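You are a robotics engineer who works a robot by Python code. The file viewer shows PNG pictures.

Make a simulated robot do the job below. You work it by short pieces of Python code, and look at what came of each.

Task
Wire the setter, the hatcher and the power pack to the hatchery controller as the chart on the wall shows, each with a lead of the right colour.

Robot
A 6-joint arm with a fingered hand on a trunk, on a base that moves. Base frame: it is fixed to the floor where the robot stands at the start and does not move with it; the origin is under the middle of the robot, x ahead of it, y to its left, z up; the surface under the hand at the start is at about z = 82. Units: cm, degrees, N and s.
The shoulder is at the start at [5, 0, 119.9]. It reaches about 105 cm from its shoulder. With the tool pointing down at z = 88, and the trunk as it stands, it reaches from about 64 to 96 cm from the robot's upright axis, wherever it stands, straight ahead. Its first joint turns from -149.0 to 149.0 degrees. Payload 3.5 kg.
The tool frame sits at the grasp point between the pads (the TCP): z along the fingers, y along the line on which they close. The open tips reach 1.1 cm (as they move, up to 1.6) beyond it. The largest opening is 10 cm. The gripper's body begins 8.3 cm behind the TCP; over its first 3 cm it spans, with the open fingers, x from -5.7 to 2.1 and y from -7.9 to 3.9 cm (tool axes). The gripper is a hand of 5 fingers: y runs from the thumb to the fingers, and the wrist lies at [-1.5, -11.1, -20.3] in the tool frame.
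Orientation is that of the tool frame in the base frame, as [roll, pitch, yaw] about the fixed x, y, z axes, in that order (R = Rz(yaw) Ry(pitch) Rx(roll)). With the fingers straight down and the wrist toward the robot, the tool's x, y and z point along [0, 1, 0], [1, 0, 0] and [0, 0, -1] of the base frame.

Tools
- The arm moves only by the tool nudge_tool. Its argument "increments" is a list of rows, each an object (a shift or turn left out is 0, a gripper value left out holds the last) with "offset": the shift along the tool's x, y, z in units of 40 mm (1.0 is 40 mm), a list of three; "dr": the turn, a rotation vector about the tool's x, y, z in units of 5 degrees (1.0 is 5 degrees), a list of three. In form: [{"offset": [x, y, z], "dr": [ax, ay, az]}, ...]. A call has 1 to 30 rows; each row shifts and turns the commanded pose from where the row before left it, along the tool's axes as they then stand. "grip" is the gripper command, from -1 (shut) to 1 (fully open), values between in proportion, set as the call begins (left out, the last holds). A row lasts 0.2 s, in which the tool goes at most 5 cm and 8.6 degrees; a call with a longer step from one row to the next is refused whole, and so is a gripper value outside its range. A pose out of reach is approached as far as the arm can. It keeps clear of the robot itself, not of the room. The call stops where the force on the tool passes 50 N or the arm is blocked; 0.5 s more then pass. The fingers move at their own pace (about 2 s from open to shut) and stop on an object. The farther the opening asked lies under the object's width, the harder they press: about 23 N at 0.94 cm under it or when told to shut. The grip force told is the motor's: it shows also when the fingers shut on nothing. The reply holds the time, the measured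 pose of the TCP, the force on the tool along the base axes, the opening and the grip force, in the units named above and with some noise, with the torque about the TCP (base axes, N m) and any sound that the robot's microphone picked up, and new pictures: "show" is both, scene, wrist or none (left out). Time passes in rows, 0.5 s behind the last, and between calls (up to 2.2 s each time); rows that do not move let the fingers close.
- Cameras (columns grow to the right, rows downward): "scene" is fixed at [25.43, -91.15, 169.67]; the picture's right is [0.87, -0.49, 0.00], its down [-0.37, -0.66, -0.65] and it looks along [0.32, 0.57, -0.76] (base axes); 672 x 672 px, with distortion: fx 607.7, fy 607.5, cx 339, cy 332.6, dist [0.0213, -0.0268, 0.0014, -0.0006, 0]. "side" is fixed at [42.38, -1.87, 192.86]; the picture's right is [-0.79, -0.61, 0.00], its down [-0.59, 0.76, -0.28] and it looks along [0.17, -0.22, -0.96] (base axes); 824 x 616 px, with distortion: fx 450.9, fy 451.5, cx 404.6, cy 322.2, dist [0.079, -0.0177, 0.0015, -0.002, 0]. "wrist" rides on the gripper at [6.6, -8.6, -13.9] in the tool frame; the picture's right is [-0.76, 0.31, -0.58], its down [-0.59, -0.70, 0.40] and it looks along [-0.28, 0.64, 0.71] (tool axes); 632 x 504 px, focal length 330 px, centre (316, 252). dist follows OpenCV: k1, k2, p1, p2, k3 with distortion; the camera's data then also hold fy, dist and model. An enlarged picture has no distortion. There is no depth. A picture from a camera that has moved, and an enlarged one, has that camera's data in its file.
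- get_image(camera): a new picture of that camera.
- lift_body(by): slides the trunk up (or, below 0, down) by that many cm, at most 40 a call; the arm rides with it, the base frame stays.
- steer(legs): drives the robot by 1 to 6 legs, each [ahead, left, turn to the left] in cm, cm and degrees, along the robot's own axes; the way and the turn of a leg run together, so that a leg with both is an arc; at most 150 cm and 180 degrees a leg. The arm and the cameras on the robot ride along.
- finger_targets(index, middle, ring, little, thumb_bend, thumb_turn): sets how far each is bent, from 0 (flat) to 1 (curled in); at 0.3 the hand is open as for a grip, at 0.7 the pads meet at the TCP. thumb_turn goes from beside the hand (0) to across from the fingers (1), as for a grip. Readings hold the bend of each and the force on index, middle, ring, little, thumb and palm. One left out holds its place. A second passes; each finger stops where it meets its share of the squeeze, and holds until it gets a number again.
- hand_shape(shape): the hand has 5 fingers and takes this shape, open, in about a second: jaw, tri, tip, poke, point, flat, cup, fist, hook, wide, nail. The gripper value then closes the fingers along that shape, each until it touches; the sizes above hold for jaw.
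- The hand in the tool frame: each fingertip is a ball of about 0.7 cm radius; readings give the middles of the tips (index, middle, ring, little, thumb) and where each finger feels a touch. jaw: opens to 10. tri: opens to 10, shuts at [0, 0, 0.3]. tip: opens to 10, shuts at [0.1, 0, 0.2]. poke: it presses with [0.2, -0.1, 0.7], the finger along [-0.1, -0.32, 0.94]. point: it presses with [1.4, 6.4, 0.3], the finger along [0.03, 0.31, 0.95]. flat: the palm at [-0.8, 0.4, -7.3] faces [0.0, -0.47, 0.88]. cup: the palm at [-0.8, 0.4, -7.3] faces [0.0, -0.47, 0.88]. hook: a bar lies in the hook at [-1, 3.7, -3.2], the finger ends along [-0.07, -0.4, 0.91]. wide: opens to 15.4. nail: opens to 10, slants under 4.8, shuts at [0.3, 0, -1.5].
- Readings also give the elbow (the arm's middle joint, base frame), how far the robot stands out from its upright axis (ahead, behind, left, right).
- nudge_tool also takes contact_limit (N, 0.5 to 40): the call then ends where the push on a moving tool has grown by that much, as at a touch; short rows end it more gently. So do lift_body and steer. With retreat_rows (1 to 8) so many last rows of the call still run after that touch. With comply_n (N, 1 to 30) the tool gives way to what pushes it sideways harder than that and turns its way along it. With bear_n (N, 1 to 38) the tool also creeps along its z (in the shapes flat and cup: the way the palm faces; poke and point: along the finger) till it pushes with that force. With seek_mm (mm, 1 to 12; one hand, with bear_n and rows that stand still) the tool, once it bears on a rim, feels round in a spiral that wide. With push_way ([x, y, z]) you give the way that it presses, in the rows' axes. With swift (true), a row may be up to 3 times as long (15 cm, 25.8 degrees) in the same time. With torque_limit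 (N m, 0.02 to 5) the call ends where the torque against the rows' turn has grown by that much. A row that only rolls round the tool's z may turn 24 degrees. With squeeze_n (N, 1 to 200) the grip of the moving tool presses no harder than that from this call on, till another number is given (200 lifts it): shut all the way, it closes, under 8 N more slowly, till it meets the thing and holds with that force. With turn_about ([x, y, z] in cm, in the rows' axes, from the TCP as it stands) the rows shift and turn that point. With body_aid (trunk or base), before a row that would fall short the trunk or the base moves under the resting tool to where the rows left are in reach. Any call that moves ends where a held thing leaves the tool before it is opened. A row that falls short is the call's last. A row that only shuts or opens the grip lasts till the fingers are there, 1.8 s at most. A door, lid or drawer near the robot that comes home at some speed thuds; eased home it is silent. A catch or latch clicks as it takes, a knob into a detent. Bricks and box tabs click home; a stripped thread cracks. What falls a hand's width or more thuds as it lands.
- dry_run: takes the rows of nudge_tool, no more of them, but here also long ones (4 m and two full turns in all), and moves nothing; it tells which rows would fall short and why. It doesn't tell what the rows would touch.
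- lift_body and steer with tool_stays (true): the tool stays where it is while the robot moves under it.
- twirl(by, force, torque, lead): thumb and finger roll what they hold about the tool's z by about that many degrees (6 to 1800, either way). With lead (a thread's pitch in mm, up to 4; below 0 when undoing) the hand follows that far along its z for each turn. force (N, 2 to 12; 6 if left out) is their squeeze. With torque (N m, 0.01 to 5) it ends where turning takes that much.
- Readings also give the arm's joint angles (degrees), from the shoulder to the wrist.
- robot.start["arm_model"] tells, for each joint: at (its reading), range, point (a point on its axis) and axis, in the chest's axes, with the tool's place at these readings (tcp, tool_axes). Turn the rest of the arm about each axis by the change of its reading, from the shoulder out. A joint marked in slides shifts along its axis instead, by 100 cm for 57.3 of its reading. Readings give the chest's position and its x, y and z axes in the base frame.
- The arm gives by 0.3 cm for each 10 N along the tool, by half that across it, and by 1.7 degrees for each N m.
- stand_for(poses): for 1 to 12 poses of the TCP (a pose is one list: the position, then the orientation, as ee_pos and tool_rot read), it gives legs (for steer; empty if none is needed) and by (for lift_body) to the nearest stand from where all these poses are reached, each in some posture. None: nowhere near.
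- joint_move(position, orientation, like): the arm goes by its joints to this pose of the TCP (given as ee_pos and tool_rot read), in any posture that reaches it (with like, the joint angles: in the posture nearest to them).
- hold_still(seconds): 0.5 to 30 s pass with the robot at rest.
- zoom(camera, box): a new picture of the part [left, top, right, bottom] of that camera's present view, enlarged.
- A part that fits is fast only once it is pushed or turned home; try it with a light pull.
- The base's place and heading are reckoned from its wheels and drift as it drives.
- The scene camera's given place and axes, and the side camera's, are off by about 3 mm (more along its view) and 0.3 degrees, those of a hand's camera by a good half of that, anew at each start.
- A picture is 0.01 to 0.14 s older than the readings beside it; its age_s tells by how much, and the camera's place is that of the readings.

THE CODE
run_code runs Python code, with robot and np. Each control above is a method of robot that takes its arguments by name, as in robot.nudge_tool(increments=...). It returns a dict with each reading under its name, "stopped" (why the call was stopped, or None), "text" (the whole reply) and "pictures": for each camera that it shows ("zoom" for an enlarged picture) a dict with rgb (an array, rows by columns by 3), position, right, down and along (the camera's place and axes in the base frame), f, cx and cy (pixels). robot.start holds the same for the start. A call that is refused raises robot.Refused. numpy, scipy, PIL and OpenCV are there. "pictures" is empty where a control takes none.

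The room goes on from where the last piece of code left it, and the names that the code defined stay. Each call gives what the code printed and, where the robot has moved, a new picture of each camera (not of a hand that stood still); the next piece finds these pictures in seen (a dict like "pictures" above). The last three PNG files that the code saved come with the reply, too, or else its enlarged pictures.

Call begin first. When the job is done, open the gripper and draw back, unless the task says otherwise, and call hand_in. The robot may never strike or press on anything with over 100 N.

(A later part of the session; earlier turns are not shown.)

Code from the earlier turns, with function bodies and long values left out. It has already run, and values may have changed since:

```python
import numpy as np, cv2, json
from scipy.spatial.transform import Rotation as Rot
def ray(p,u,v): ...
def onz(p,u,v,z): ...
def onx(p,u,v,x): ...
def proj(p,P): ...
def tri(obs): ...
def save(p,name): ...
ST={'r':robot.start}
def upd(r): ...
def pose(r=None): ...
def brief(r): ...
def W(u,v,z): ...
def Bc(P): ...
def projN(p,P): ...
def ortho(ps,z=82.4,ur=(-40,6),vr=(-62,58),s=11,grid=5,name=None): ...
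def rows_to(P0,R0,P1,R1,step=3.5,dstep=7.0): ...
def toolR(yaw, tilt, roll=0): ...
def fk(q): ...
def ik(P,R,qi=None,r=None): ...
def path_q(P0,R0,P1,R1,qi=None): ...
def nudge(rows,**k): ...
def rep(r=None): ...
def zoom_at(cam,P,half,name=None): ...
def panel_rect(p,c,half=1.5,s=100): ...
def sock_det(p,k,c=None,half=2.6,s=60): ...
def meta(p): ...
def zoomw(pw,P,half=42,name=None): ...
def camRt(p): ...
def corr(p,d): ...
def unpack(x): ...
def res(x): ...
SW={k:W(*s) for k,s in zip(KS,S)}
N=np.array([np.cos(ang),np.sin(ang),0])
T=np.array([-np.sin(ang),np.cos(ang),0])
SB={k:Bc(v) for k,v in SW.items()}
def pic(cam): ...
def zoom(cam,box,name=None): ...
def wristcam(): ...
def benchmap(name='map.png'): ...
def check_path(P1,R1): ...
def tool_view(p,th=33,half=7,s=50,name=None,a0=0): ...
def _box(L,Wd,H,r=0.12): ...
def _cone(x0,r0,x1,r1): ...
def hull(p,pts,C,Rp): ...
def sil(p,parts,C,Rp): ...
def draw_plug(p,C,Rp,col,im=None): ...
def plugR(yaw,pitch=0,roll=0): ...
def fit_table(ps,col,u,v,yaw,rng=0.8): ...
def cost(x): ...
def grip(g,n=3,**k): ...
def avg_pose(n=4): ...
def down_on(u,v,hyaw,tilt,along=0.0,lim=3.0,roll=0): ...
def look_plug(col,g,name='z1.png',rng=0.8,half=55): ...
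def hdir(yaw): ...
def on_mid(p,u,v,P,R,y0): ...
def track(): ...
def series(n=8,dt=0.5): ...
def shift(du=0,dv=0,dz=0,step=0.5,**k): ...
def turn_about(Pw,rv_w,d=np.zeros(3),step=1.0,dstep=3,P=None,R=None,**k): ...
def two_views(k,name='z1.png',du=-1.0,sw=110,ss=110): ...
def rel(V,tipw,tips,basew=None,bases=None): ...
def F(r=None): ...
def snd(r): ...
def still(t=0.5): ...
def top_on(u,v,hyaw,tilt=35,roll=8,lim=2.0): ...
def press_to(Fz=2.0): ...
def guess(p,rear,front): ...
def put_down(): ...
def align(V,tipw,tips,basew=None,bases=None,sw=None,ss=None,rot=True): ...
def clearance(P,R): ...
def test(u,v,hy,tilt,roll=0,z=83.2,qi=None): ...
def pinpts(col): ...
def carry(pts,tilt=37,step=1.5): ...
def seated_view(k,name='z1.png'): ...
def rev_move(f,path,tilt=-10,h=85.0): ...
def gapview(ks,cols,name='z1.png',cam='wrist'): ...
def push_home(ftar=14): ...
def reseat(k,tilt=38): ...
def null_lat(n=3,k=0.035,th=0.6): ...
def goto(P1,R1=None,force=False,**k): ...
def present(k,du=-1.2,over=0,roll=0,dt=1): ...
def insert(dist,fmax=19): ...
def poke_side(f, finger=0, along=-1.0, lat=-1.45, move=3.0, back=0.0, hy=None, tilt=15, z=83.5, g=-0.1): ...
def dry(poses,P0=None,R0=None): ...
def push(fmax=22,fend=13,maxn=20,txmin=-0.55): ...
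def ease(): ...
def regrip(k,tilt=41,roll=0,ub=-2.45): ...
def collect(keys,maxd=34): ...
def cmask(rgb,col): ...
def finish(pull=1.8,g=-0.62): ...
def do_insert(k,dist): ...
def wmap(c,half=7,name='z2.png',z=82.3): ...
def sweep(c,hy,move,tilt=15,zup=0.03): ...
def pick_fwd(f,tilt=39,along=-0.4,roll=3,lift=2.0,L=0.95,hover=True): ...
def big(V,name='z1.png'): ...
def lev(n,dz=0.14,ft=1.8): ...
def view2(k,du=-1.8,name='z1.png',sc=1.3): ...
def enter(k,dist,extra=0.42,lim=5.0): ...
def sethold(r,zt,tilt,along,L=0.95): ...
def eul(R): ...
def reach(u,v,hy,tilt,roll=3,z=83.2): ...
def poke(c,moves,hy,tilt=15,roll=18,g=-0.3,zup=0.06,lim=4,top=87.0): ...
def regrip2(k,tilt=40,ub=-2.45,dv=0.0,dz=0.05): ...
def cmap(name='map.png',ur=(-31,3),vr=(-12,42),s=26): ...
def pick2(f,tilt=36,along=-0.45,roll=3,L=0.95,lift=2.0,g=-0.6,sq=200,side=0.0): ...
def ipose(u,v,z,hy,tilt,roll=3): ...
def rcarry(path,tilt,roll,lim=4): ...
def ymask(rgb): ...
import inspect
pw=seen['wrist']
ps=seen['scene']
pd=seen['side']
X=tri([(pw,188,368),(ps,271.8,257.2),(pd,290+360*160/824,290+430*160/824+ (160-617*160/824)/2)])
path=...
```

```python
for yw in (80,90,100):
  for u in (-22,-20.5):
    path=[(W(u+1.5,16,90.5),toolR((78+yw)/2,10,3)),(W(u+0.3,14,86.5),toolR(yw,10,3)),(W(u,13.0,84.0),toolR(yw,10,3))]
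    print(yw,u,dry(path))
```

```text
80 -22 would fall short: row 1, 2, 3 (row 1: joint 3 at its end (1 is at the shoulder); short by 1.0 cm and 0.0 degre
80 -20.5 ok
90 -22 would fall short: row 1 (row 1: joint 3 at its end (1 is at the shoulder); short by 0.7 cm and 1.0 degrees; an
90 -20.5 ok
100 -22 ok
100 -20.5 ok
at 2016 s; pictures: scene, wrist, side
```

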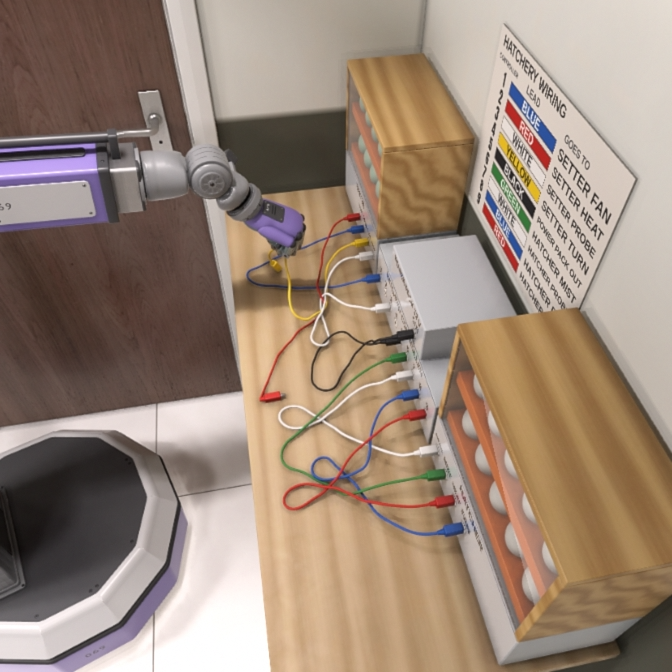

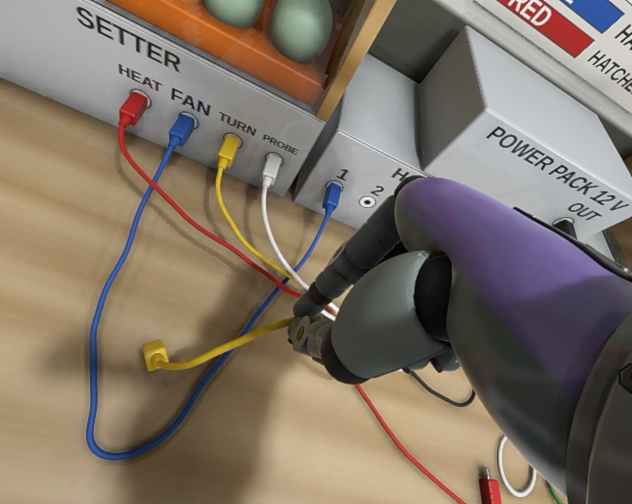

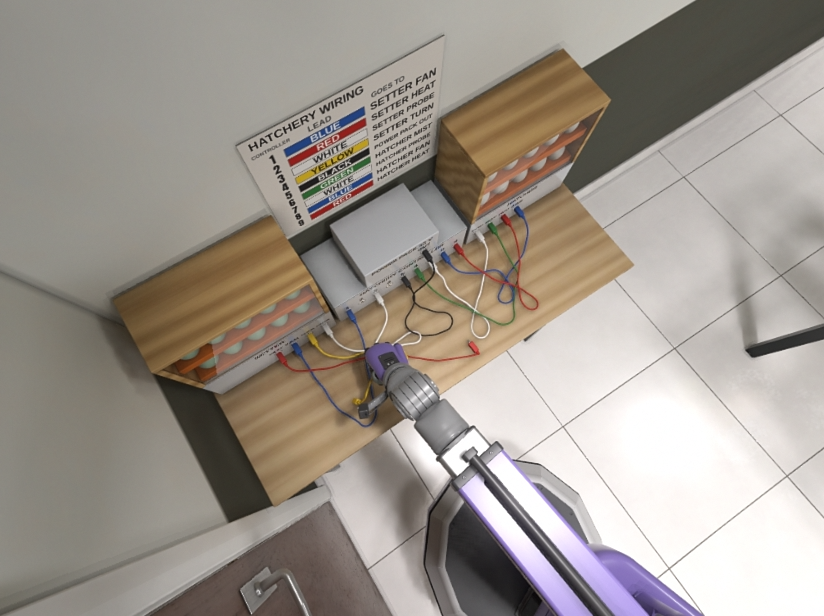

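```python
for P,R in [(W(-19,15.8,90.5),toolR(79,10,3)),(W(-20.2,13.8,86.5),toolR(80,10,3))]:
    goto(P,R,step=0.5,dstep=3); rep()
zoom('scene',[200,200,380,380],'z1.png')
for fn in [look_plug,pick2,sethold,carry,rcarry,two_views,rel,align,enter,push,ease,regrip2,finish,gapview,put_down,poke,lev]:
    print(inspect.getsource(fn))
```

```text
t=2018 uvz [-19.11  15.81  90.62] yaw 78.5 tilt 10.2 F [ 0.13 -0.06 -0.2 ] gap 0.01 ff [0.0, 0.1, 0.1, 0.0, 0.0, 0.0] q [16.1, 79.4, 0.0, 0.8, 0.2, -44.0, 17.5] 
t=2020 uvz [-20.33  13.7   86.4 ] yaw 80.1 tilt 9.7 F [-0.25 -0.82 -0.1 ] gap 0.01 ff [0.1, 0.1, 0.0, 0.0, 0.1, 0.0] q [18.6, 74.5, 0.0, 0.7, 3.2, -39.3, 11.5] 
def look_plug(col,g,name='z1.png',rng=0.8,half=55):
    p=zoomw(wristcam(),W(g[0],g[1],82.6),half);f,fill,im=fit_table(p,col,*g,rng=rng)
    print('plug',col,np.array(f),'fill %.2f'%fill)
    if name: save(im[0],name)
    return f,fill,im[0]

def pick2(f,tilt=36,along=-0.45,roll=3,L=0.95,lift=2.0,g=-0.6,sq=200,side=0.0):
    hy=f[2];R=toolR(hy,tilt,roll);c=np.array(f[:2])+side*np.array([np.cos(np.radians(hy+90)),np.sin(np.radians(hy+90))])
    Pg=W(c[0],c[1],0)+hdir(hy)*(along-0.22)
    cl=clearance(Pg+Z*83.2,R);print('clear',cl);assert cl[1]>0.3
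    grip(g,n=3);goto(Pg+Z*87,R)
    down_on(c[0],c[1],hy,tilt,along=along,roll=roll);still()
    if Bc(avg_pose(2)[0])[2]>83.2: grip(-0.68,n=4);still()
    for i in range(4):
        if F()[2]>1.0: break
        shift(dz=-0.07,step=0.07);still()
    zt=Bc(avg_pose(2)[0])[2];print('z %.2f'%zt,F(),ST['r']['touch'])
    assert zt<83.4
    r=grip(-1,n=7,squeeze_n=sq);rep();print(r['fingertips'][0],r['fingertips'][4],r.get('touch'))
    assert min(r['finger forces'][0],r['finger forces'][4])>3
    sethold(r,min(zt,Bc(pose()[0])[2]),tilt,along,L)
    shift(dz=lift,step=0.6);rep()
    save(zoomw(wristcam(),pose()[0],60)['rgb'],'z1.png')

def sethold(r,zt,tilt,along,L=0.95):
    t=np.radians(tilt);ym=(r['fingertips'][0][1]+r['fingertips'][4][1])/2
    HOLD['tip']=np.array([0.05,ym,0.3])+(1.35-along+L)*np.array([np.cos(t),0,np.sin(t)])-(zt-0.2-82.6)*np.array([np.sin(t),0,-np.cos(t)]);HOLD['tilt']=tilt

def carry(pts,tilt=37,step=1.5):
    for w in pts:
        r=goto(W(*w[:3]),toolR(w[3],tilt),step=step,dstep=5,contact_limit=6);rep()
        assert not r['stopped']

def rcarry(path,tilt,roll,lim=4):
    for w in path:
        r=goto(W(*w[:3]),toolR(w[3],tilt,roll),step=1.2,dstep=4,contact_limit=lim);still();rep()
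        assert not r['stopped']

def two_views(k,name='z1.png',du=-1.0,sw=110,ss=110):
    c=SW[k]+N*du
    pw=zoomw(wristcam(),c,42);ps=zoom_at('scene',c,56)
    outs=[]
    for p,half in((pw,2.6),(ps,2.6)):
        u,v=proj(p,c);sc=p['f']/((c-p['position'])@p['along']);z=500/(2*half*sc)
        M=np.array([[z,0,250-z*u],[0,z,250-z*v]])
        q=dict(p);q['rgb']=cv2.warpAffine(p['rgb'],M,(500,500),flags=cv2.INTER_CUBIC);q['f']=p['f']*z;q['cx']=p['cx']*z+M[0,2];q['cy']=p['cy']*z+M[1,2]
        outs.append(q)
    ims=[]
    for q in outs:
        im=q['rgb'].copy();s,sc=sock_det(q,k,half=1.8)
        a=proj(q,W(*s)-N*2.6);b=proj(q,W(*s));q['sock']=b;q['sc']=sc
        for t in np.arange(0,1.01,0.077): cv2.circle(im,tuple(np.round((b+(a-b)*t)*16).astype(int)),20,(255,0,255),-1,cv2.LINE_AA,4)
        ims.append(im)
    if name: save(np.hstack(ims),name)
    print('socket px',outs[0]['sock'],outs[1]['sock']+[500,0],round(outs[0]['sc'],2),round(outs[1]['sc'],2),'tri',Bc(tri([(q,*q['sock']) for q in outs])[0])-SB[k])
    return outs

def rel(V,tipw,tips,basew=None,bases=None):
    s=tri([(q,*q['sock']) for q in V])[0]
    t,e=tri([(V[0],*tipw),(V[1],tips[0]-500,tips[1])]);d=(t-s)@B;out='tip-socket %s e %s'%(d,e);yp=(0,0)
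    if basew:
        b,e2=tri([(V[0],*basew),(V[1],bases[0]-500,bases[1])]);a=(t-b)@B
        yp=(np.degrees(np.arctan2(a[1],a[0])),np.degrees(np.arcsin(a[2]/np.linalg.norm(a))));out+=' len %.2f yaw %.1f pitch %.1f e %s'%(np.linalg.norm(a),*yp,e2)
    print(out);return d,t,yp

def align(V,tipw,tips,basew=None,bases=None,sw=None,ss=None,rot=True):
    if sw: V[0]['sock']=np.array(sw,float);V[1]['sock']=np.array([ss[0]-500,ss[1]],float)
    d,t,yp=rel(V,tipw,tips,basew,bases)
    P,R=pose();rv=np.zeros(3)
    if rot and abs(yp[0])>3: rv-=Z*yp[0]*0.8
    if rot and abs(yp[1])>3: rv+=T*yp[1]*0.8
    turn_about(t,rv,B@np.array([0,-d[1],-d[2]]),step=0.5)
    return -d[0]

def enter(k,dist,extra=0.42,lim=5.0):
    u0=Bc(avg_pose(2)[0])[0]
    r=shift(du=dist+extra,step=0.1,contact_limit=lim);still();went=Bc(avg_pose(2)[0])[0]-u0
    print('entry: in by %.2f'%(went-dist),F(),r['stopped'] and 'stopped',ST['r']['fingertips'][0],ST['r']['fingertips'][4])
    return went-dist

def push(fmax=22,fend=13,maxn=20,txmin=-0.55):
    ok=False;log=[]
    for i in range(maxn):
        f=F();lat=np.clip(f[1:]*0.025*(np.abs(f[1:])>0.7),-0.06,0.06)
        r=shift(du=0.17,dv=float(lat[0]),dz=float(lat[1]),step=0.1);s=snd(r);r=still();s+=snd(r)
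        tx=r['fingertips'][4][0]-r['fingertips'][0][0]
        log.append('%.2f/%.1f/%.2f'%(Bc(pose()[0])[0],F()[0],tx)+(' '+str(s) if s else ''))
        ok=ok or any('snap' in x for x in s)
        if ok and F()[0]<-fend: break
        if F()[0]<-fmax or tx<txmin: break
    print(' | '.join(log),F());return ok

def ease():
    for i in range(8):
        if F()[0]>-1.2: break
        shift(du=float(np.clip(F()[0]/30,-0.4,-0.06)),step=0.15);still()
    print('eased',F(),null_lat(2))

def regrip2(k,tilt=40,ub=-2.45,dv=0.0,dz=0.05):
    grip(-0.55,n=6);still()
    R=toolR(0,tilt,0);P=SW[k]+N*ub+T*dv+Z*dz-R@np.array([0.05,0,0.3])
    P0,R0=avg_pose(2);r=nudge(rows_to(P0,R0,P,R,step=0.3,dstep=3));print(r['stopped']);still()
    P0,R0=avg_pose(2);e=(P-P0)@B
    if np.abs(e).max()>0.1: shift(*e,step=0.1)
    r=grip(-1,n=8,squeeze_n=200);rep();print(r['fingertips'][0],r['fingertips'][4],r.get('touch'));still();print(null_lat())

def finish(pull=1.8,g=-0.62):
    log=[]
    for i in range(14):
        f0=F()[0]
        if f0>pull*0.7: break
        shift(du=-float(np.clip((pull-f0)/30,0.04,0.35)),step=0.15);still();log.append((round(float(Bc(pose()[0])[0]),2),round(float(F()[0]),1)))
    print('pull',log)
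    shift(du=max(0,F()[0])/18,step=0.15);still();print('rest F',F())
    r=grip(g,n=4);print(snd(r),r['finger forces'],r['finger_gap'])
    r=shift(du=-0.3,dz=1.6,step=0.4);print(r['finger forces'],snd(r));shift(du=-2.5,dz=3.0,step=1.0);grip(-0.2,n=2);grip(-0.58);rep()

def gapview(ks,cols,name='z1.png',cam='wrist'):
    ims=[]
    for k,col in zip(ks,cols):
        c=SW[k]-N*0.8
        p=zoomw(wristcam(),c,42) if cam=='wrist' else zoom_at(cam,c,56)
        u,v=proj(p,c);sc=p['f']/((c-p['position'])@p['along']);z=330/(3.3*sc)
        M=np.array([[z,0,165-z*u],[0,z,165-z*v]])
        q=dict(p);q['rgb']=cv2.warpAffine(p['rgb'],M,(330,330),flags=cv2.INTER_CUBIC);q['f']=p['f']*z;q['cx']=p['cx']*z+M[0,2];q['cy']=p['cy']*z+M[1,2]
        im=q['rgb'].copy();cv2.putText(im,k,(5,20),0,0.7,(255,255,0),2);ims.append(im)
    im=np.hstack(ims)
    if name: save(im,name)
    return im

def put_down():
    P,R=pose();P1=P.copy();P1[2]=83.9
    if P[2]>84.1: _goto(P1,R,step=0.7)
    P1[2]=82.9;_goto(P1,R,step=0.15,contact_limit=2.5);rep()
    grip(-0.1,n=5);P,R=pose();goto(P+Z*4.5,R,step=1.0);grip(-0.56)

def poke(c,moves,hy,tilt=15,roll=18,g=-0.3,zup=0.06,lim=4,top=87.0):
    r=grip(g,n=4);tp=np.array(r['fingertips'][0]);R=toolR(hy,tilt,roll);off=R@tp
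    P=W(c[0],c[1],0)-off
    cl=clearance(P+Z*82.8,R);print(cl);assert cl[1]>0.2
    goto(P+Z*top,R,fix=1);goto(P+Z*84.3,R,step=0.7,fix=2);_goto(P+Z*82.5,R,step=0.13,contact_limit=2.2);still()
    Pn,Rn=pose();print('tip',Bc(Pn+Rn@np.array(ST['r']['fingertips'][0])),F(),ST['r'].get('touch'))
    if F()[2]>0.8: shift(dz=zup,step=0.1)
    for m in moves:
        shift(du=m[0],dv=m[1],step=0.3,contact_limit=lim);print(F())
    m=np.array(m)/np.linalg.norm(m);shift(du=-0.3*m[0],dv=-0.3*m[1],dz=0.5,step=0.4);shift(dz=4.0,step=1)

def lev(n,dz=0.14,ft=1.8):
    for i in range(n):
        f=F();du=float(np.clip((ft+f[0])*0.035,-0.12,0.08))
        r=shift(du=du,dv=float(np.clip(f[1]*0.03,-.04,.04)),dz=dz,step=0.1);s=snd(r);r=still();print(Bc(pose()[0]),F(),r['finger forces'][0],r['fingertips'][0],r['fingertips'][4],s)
at 2020 s; pictures: scene, wrist, side, z1.png
```

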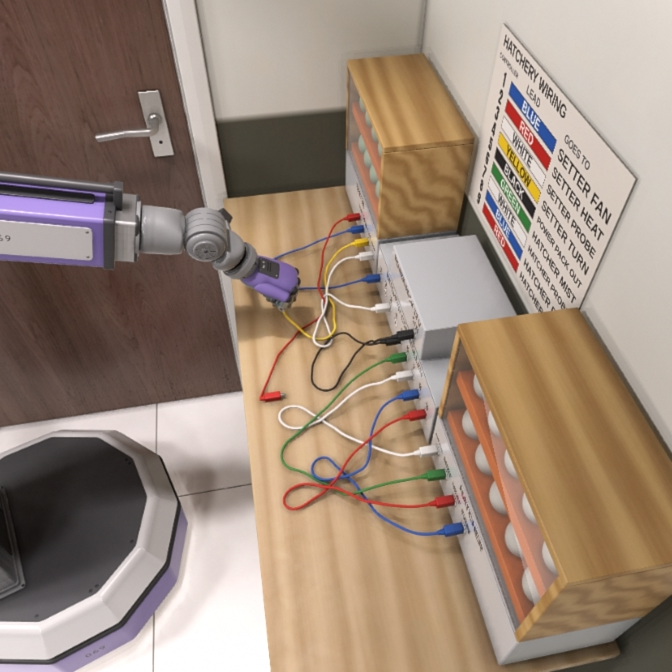

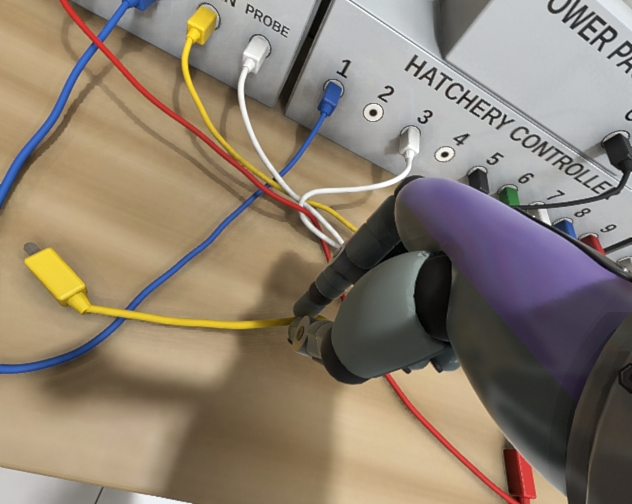

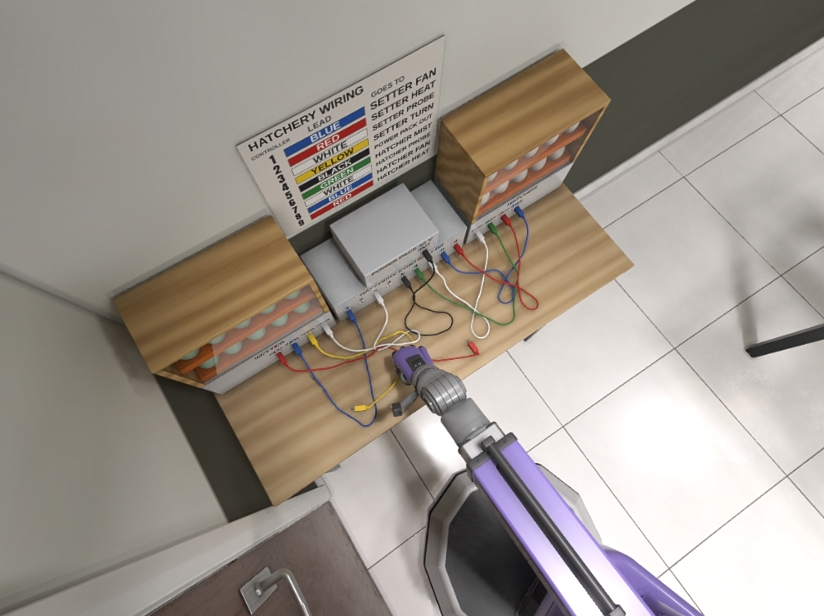

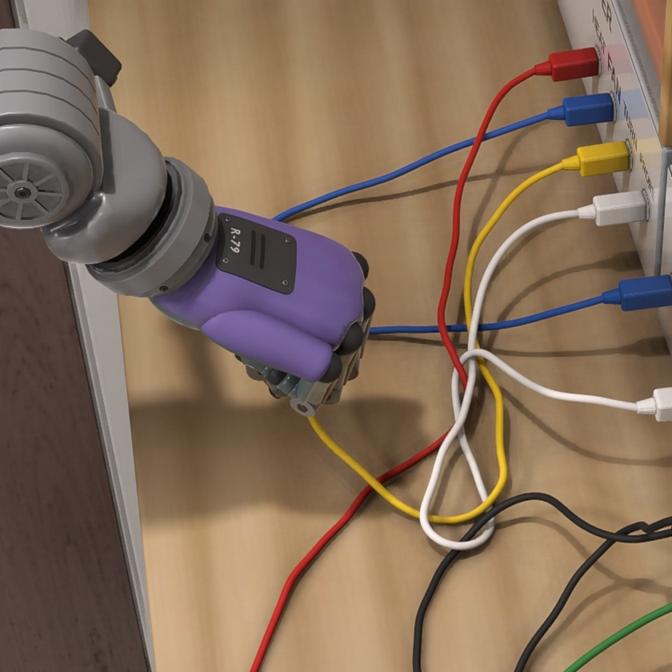

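```python
r=goto(W(-20.4,13.5,83.8),toolR(80,10,3),step=0.4,contact_limit=3); rep()
r=grip(-0.55,n=6,squeeze_n=200); still(1.0); rep()
shift(0,0,5,step=0.8); still(2.0); rep()
zoom('scene',[200,200,380,380],'z1.png')
```

```text
t=2022 uvz [-20.29  13.63  83.89] yaw 80.1 tilt 9.6 F [-0.    0.32  0.  ] gap 0.01 ff [0.0, 0.0, 0.0, 0.0, 0.0, 0.0] q [18.9, 71.7, 0.0, 1.1, 3.7, -36.5, 10.8] 
t=2025 uvz [-20.29  13.63  83.9 ] yaw 80.1 tilt 9.6 F [ 0.18 -0.11  0.26] gap 2.19 ff [0.1, 0.0, 0.0, 0.0, 0.0, 0.0] q [18.9, 71.7, 0.0, 1.1, 3.7, -36.5, 10.8] 
t=2029 uvz [-20.29  13.49  88.7 ] yaw 80.1 tilt 9.6 F [ 0.07  0.17 -0.02] gap 2.19 ff [0.1, 0.0, 0.0, 0.0, 0.1, 0.1] q [18.9, 77.2, 0.0, 0.4, 3.3, -42.1, 11.2]
at 2029 s; pictures: scene, wrist, side, z1.png
```

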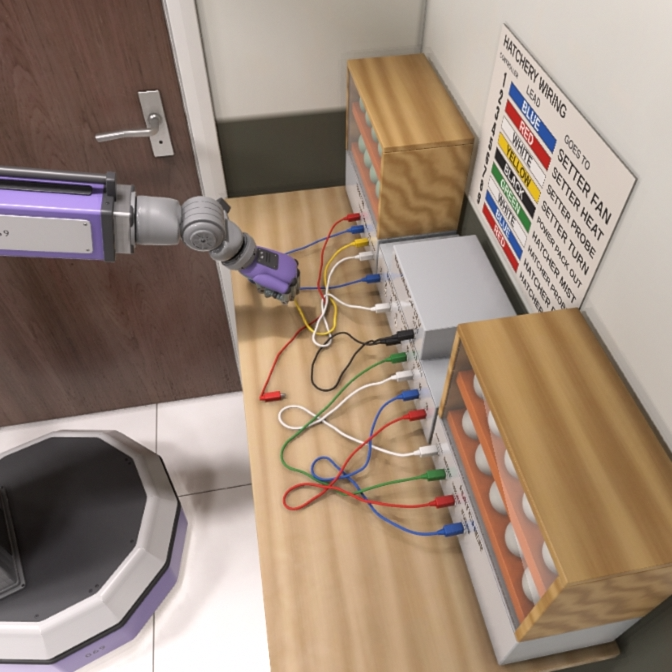

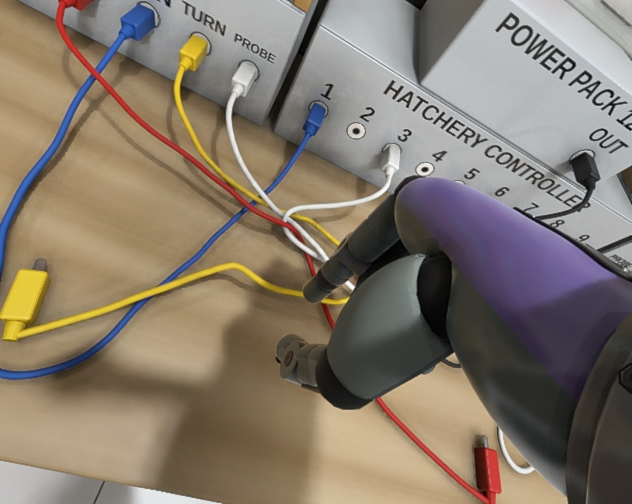

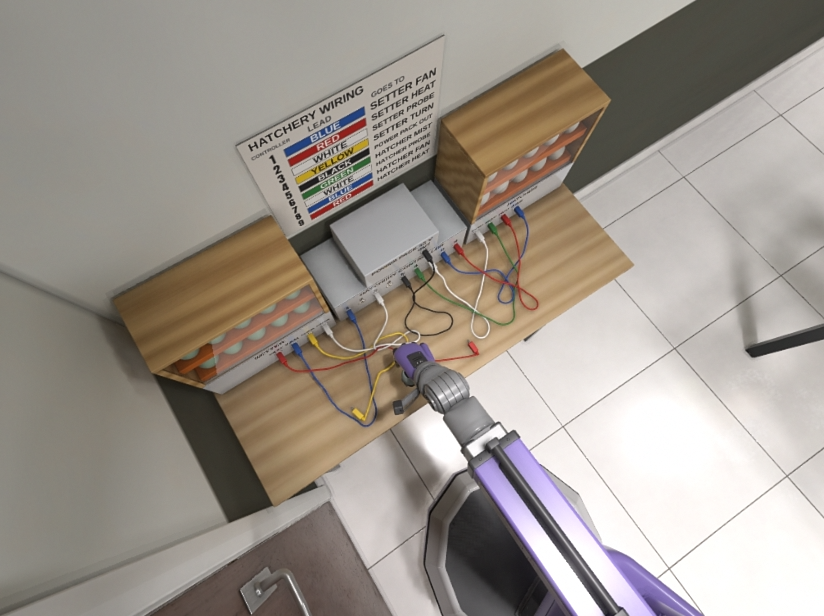

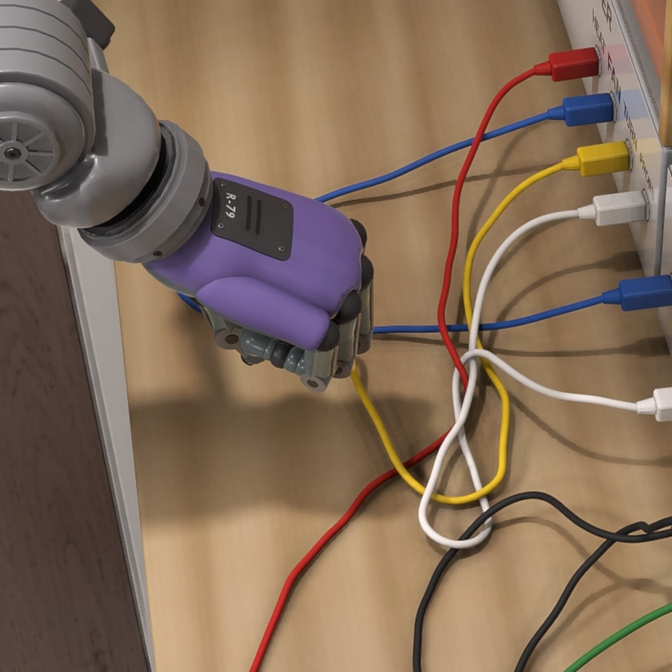

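```python
goto(W(-17,16,95),toolR(80,20,3),step=1.0); still(1.0); rep()
goto(W(-16,22,93),toolR(90,30,3),step=1.5); still(1.0); rep()
zoom('scene',[220,200,400,380],'z1.png')
```

```text
t=2032 uvz [-16.98  16.05  95.2 ] yaw 80.1 tilt 20.1 F [-0.04  0.1   0.2 ] gap 2.19 ff [0.0, 0.0, 0.0, 0.1, 0.1, 0.0] q [20.0, 83.5, 0.0, 1.4, 15.0, -47.1, 9.2] 
t=2034 uvz [-15.96  22.    92.96] yaw 89.9 tilt 30.0 F [-0.   -0.18  0.17] gap 2.19 ff [0.0, 0.0, 0.0, 0.0, 0.1, 0.1] q [18.8, 79.7, 0.0, 2.9, 33.4, -46.7, -5.2]
at 2034 s; pictures: scene, wrist, side, z1.png
```

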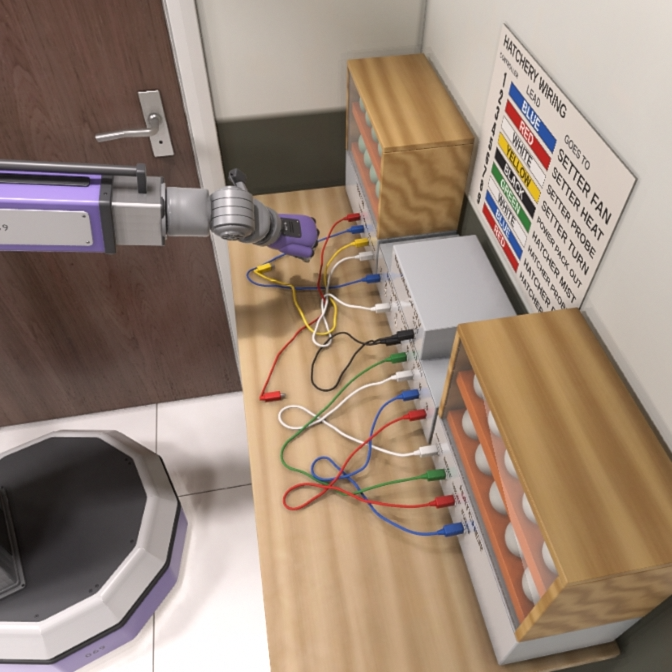

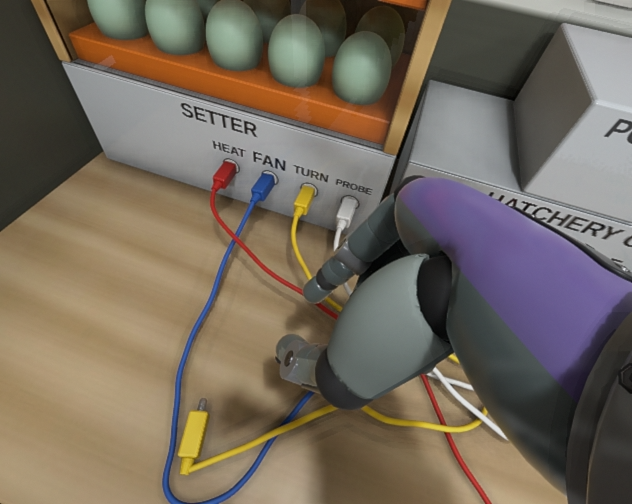

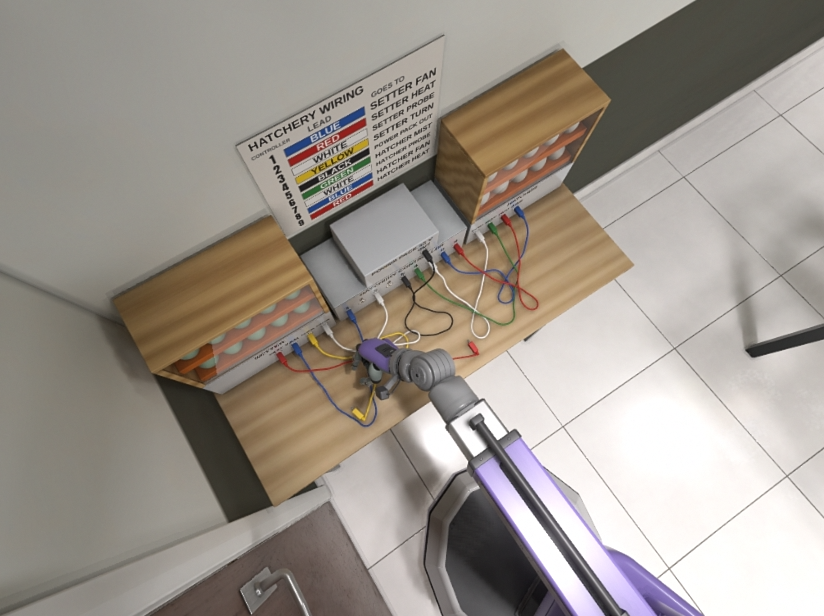

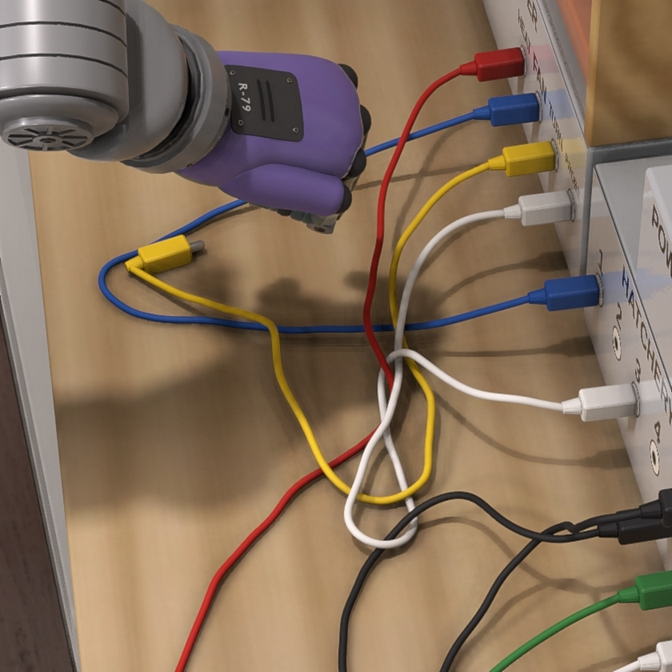

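```python
f,fill,im=look_plug('yellow',(-22.5,27.5,20),rng=1.5)
P0,R0=pose()
for (u,v,yw) in [(f[0],f[1],f[2]),(-24,-5.4,5)]:
    rows=rows_to(P0,R0,W(u,v,87),toolR(yw,36,3),step=4,dstep=8)+rows_to(W(u,v,87),toolR(yw,36,3),W(u,v,83),toolR(yw,36,3),step=4,dstep=8)
    print(robot.dry_run(increments=rows)['text'][:900])
print(ST['r'].keys())
```

```text
plug yellow [-21.93  27.39  14.67] fill 0.99
would fall short: row 4, 5, 6, 7, 8, 9, 10 (row 4: joint 3 at its end (1 is at the shoulder); short by 0.9 cm and 7.0 degrees; another posture of the arm reaches the last pose; with body_aid the robot looks for a place from which the rows are in reach)
fingertips at the last pose, as now bent (base frame): [[57.0, -4.0, 82.6], [54.3, -1.1, 85.1], [52.6, -0.3, 85.0], [51.4, -0.4, 85.1], [57.1, -0.2, 82.9]]
would fall short: row 3, 4, 5, 6, 7 (row 3: joint 3 at its end (1 is at the shoulder); short by 1.6 cm and 5.0 degrees; the last pose is in reach with the trunk moved by -50.0 cm; with body_aid the robot looks for a place from which the rows are in reach)
fingertips at the last pose, as now bent (base frame): [[44.4, -34.5, 82.4], [42.2, -31.1, 85.0], [40.7, -30.1, 84.8], [39.5, -30.0, 85.0], [45.2, -30.8, 82.7]]
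dict_keys(['stopped', 'text', 'time_s', 'ee_pos', 'tool_rot', 'contact_force', 'mean force', 'moment', 'finger_gap', 'gripper_force', 'shape', 'bend', 'finger forces', 'fingertips', 'joint angles', 'elbow', 'trunk travel left (down, up)', 'robot x, y, heading', 'stands out', 'chest position', 'chest axes', 'pictures'])
at 2034 s; pictures: scene, wrist, side, z1.png
```

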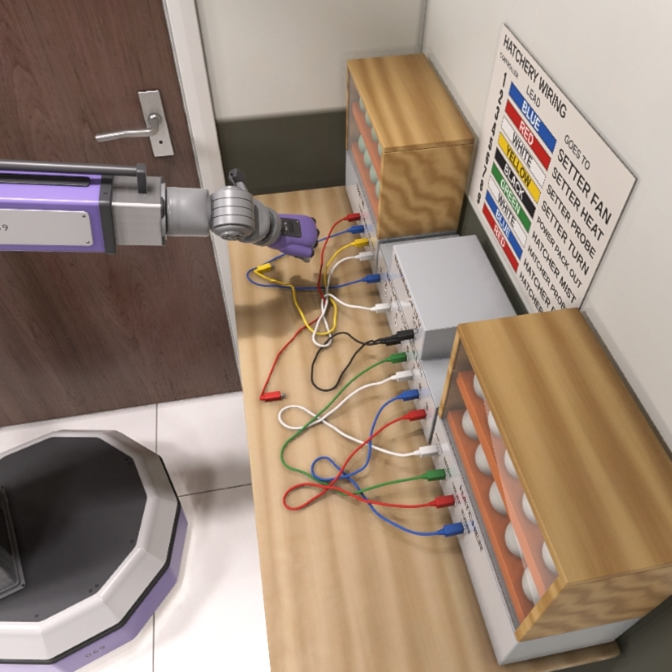

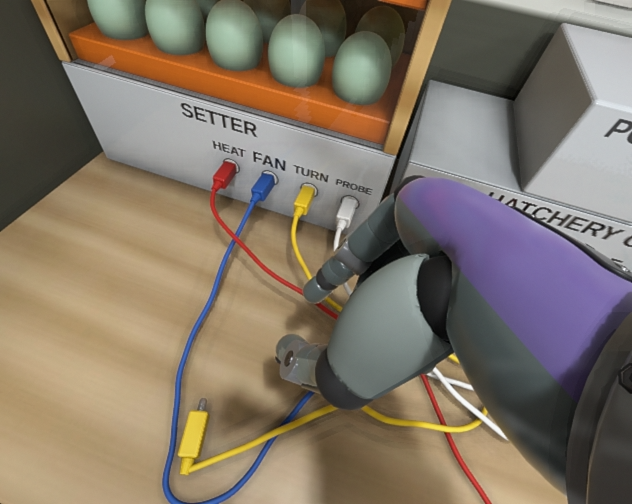

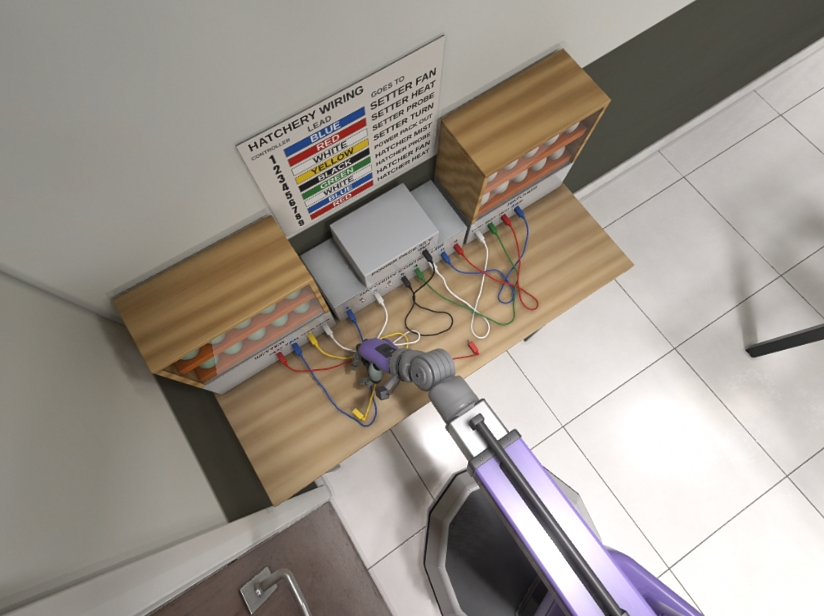

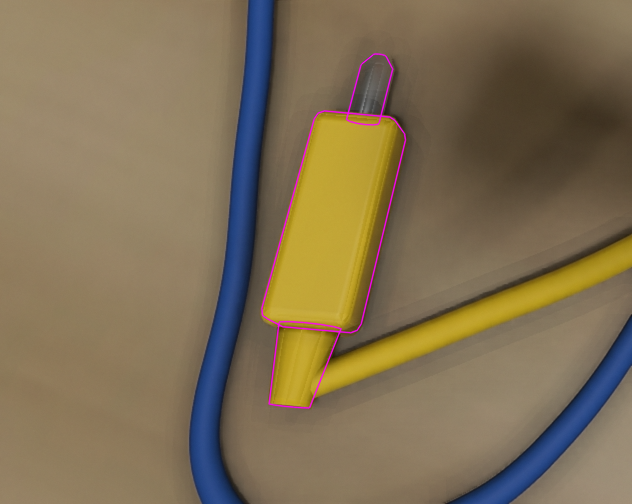

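```python
r=ST['r']
for k in ['trunk travel left (down, up)','robot x, y, heading','stands out','chest position']: print(k,r[k])
print(Bc(np.zeros(3)),N,T)
def pr(P,R): 
    return list(map(float,P))+list(map(float,Rot.from_matrix(R).as_euler('xyz',degrees=True)))
ps_=[pr(W(-22,27.4,83),toolR(15,36,3)),pr(W(-24,-5.4,83),toolR(5,36,3)),pr(W(-24,-5.4,93),toolR(5,36,3)),pr(W(-20,10,95),toolR(20,36,3)),pr(W(-3,4,86.6),toolR(0,37,0)),pr(W(-3,12,86.6),toolR(0,37,0))]
print(robot.stand_for(poses=ps_)['text'][:600])
```

```text
trunk travel left (down, up) [-69.4, 1.6]
robot x, y, heading [-6.96, -0.16, -0.1]
stands out [71.3, 32.8, 31.0, 31.0]
chest position [-6.91, 0.0, 119.96]
[-76.61  11.25   0.  ] [ 0.95 -0.32  0.  ] [0.32 0.95 0.  ]
legs: [[7.5, 7.5, 0.0]]
by: -50.0
at 2034 s; pictures: scene, wrist, side
```

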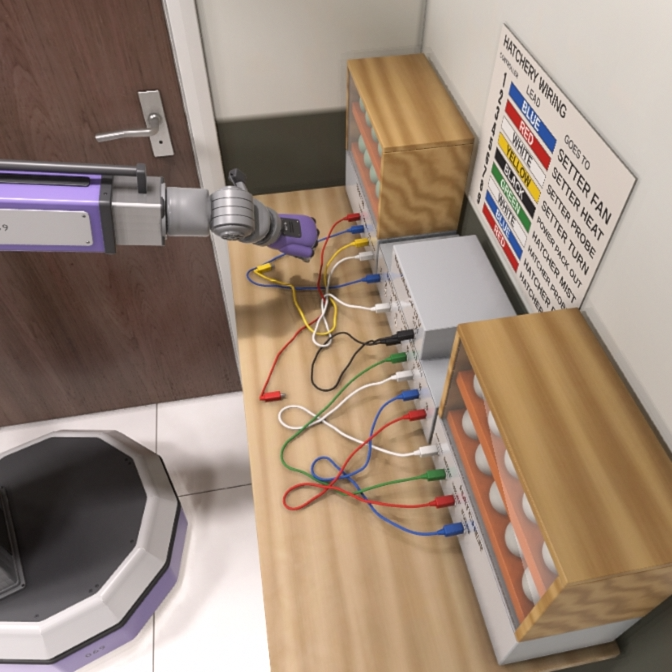

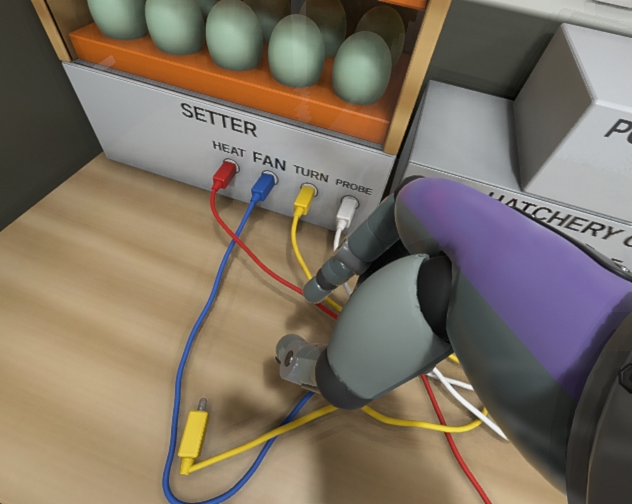

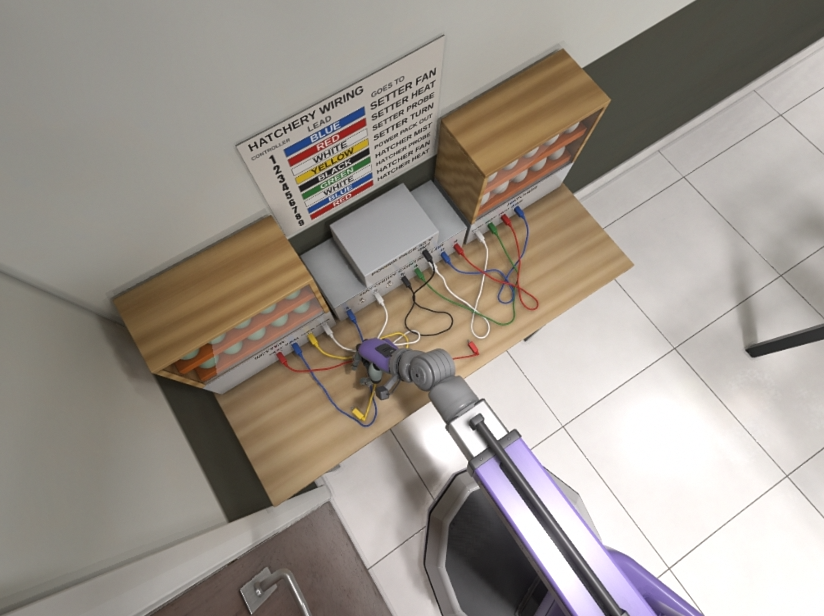

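```python
r=robot.steer(legs=[[-11,0,0]]); print(r['text'][:700])
still(0.6); rep()
print(ST['r']['robot x, y, heading'])
for (u,v,yw) in [(-22,27.4,15),(-20,25,50),(-24,-5.4,5)]:
    print(dry([(W(u,v,92),toolR(yw,36,3)),(W(u,v,83),toolR(yw,36,3))]))
print(dry([(W(-3,4,86.6),toolR(0,37,0)),(W(-3,12,86.6),toolR(0,37,0))]))
```

```text
time_s: 2035.9
ee_pos: [49.73, -9.63, 92.88]
tool_rot: [-176.6, -30.0, 69.4]
contact_force: [0.3, 0.2, -0.2]
moment: [-0.01, 0.02, 0.05]
finger_gap: 2.19
gripper_force: 0.0
shape: tip
bend: [0.59, 0.91, 0.94, 0.96, 0.61, 1.0]
finger forces: [0.0, 0.0, 0.1, 0.0, 0.1, 0.0]
fingertips: [[-0.01, 1.86, 0.43], [-0.96, -1.13, -3.17], [-2.4, -1.62, -4.11], [-3.37, -1.62, -4.87], [-0.06, -2.0, 0.32]]
joint angles: [18.8, 79.6, 0.0, 2.8, 33.4, -46.6, -5.3]
elbow: [26.94, -13.85, 112.14]
trunk travel left (down, up): [-69.4, 1.6]
robot x, y, heading: [-18.0, -0.14, -0.1]
stands out: [71.3, 32.3, 31.0, 31.0]
chest position: [-17.84, 0.03, 119.79]
chest axes: [[1.0, -0.0036, -0.0005], [0.0036, 1.0, -0.00
t=2036 uvz [-26.37  18.05  92.87] yaw 89.8 tilt 30.0 F [-0.1  -0.11 -0.04] gap 2.19 ff [0.0, 0.0, 0.0, 0.0, 0.1, 0.0] q [18.8, 79.6, 0.0, 2.8, 33.4, -46.6, -5.3] 
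[-17.98, -0.14, -0.1]
ok
ok
ok
ok
at 2036 s; pictures: scene, wrist, side
```

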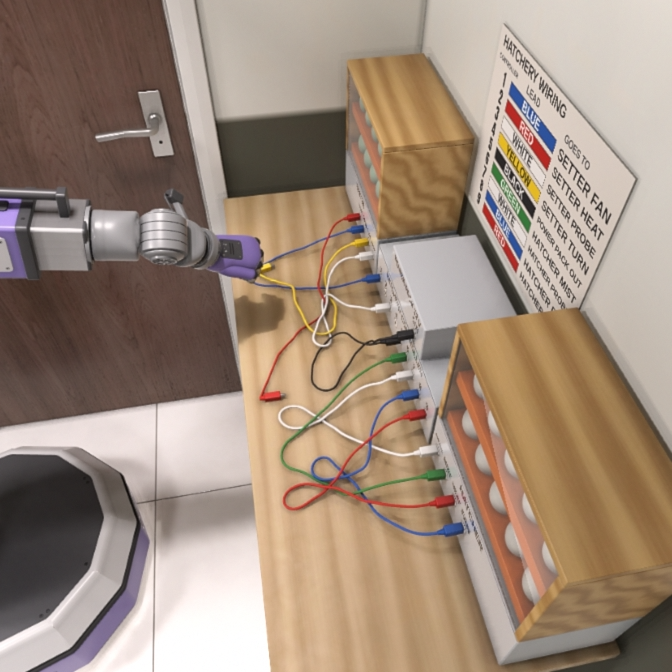

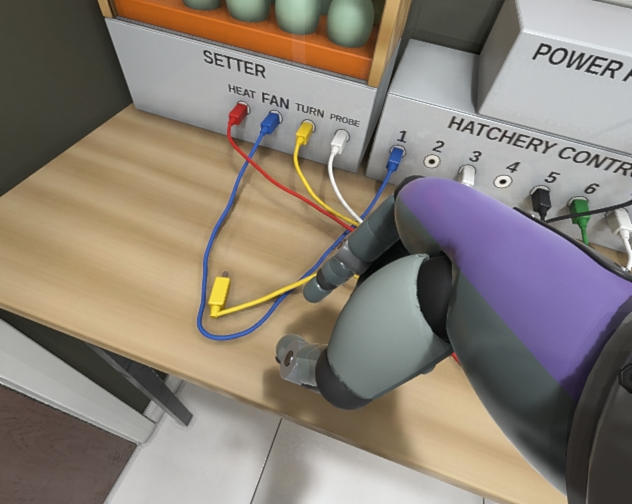

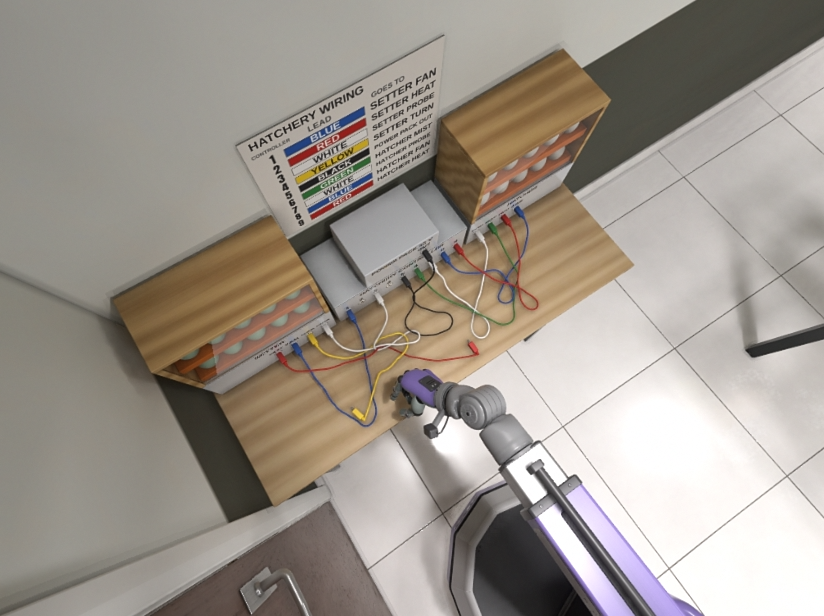

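```python
pw=zoomw(wristcam(),SW['2'],42)
print('sock2',sock_det(pw,'2',half=1.8),SB['2'])
pw=zoomw(wristcam(),SW['4'],42)
print('sock4',sock_det(pw,'4',half=1.8),SB['4'])
goto(W(-22,24,91),toolR(40,25,3),step=1.5); still(0.8)
f,fill,im=look_plug('yellow',(-21.9,27.4,15),rng=1.0)
wmap((-21,25),half=7)
```

```text
sock2 (array([-0.  , 12.06, 86.51]), 0.9290672540664673) [-0.   12.01 86.6 ]
sock4 (array([-0.  ,  4.05, 86.51]), 0.9195302724838257) [-0.    4.01 86.59]
plug yellow [-21.92  27.29  14.29] fill 0.96
at 2040 s; pictures: scene, wrist, side, z1.png, z2.png
```

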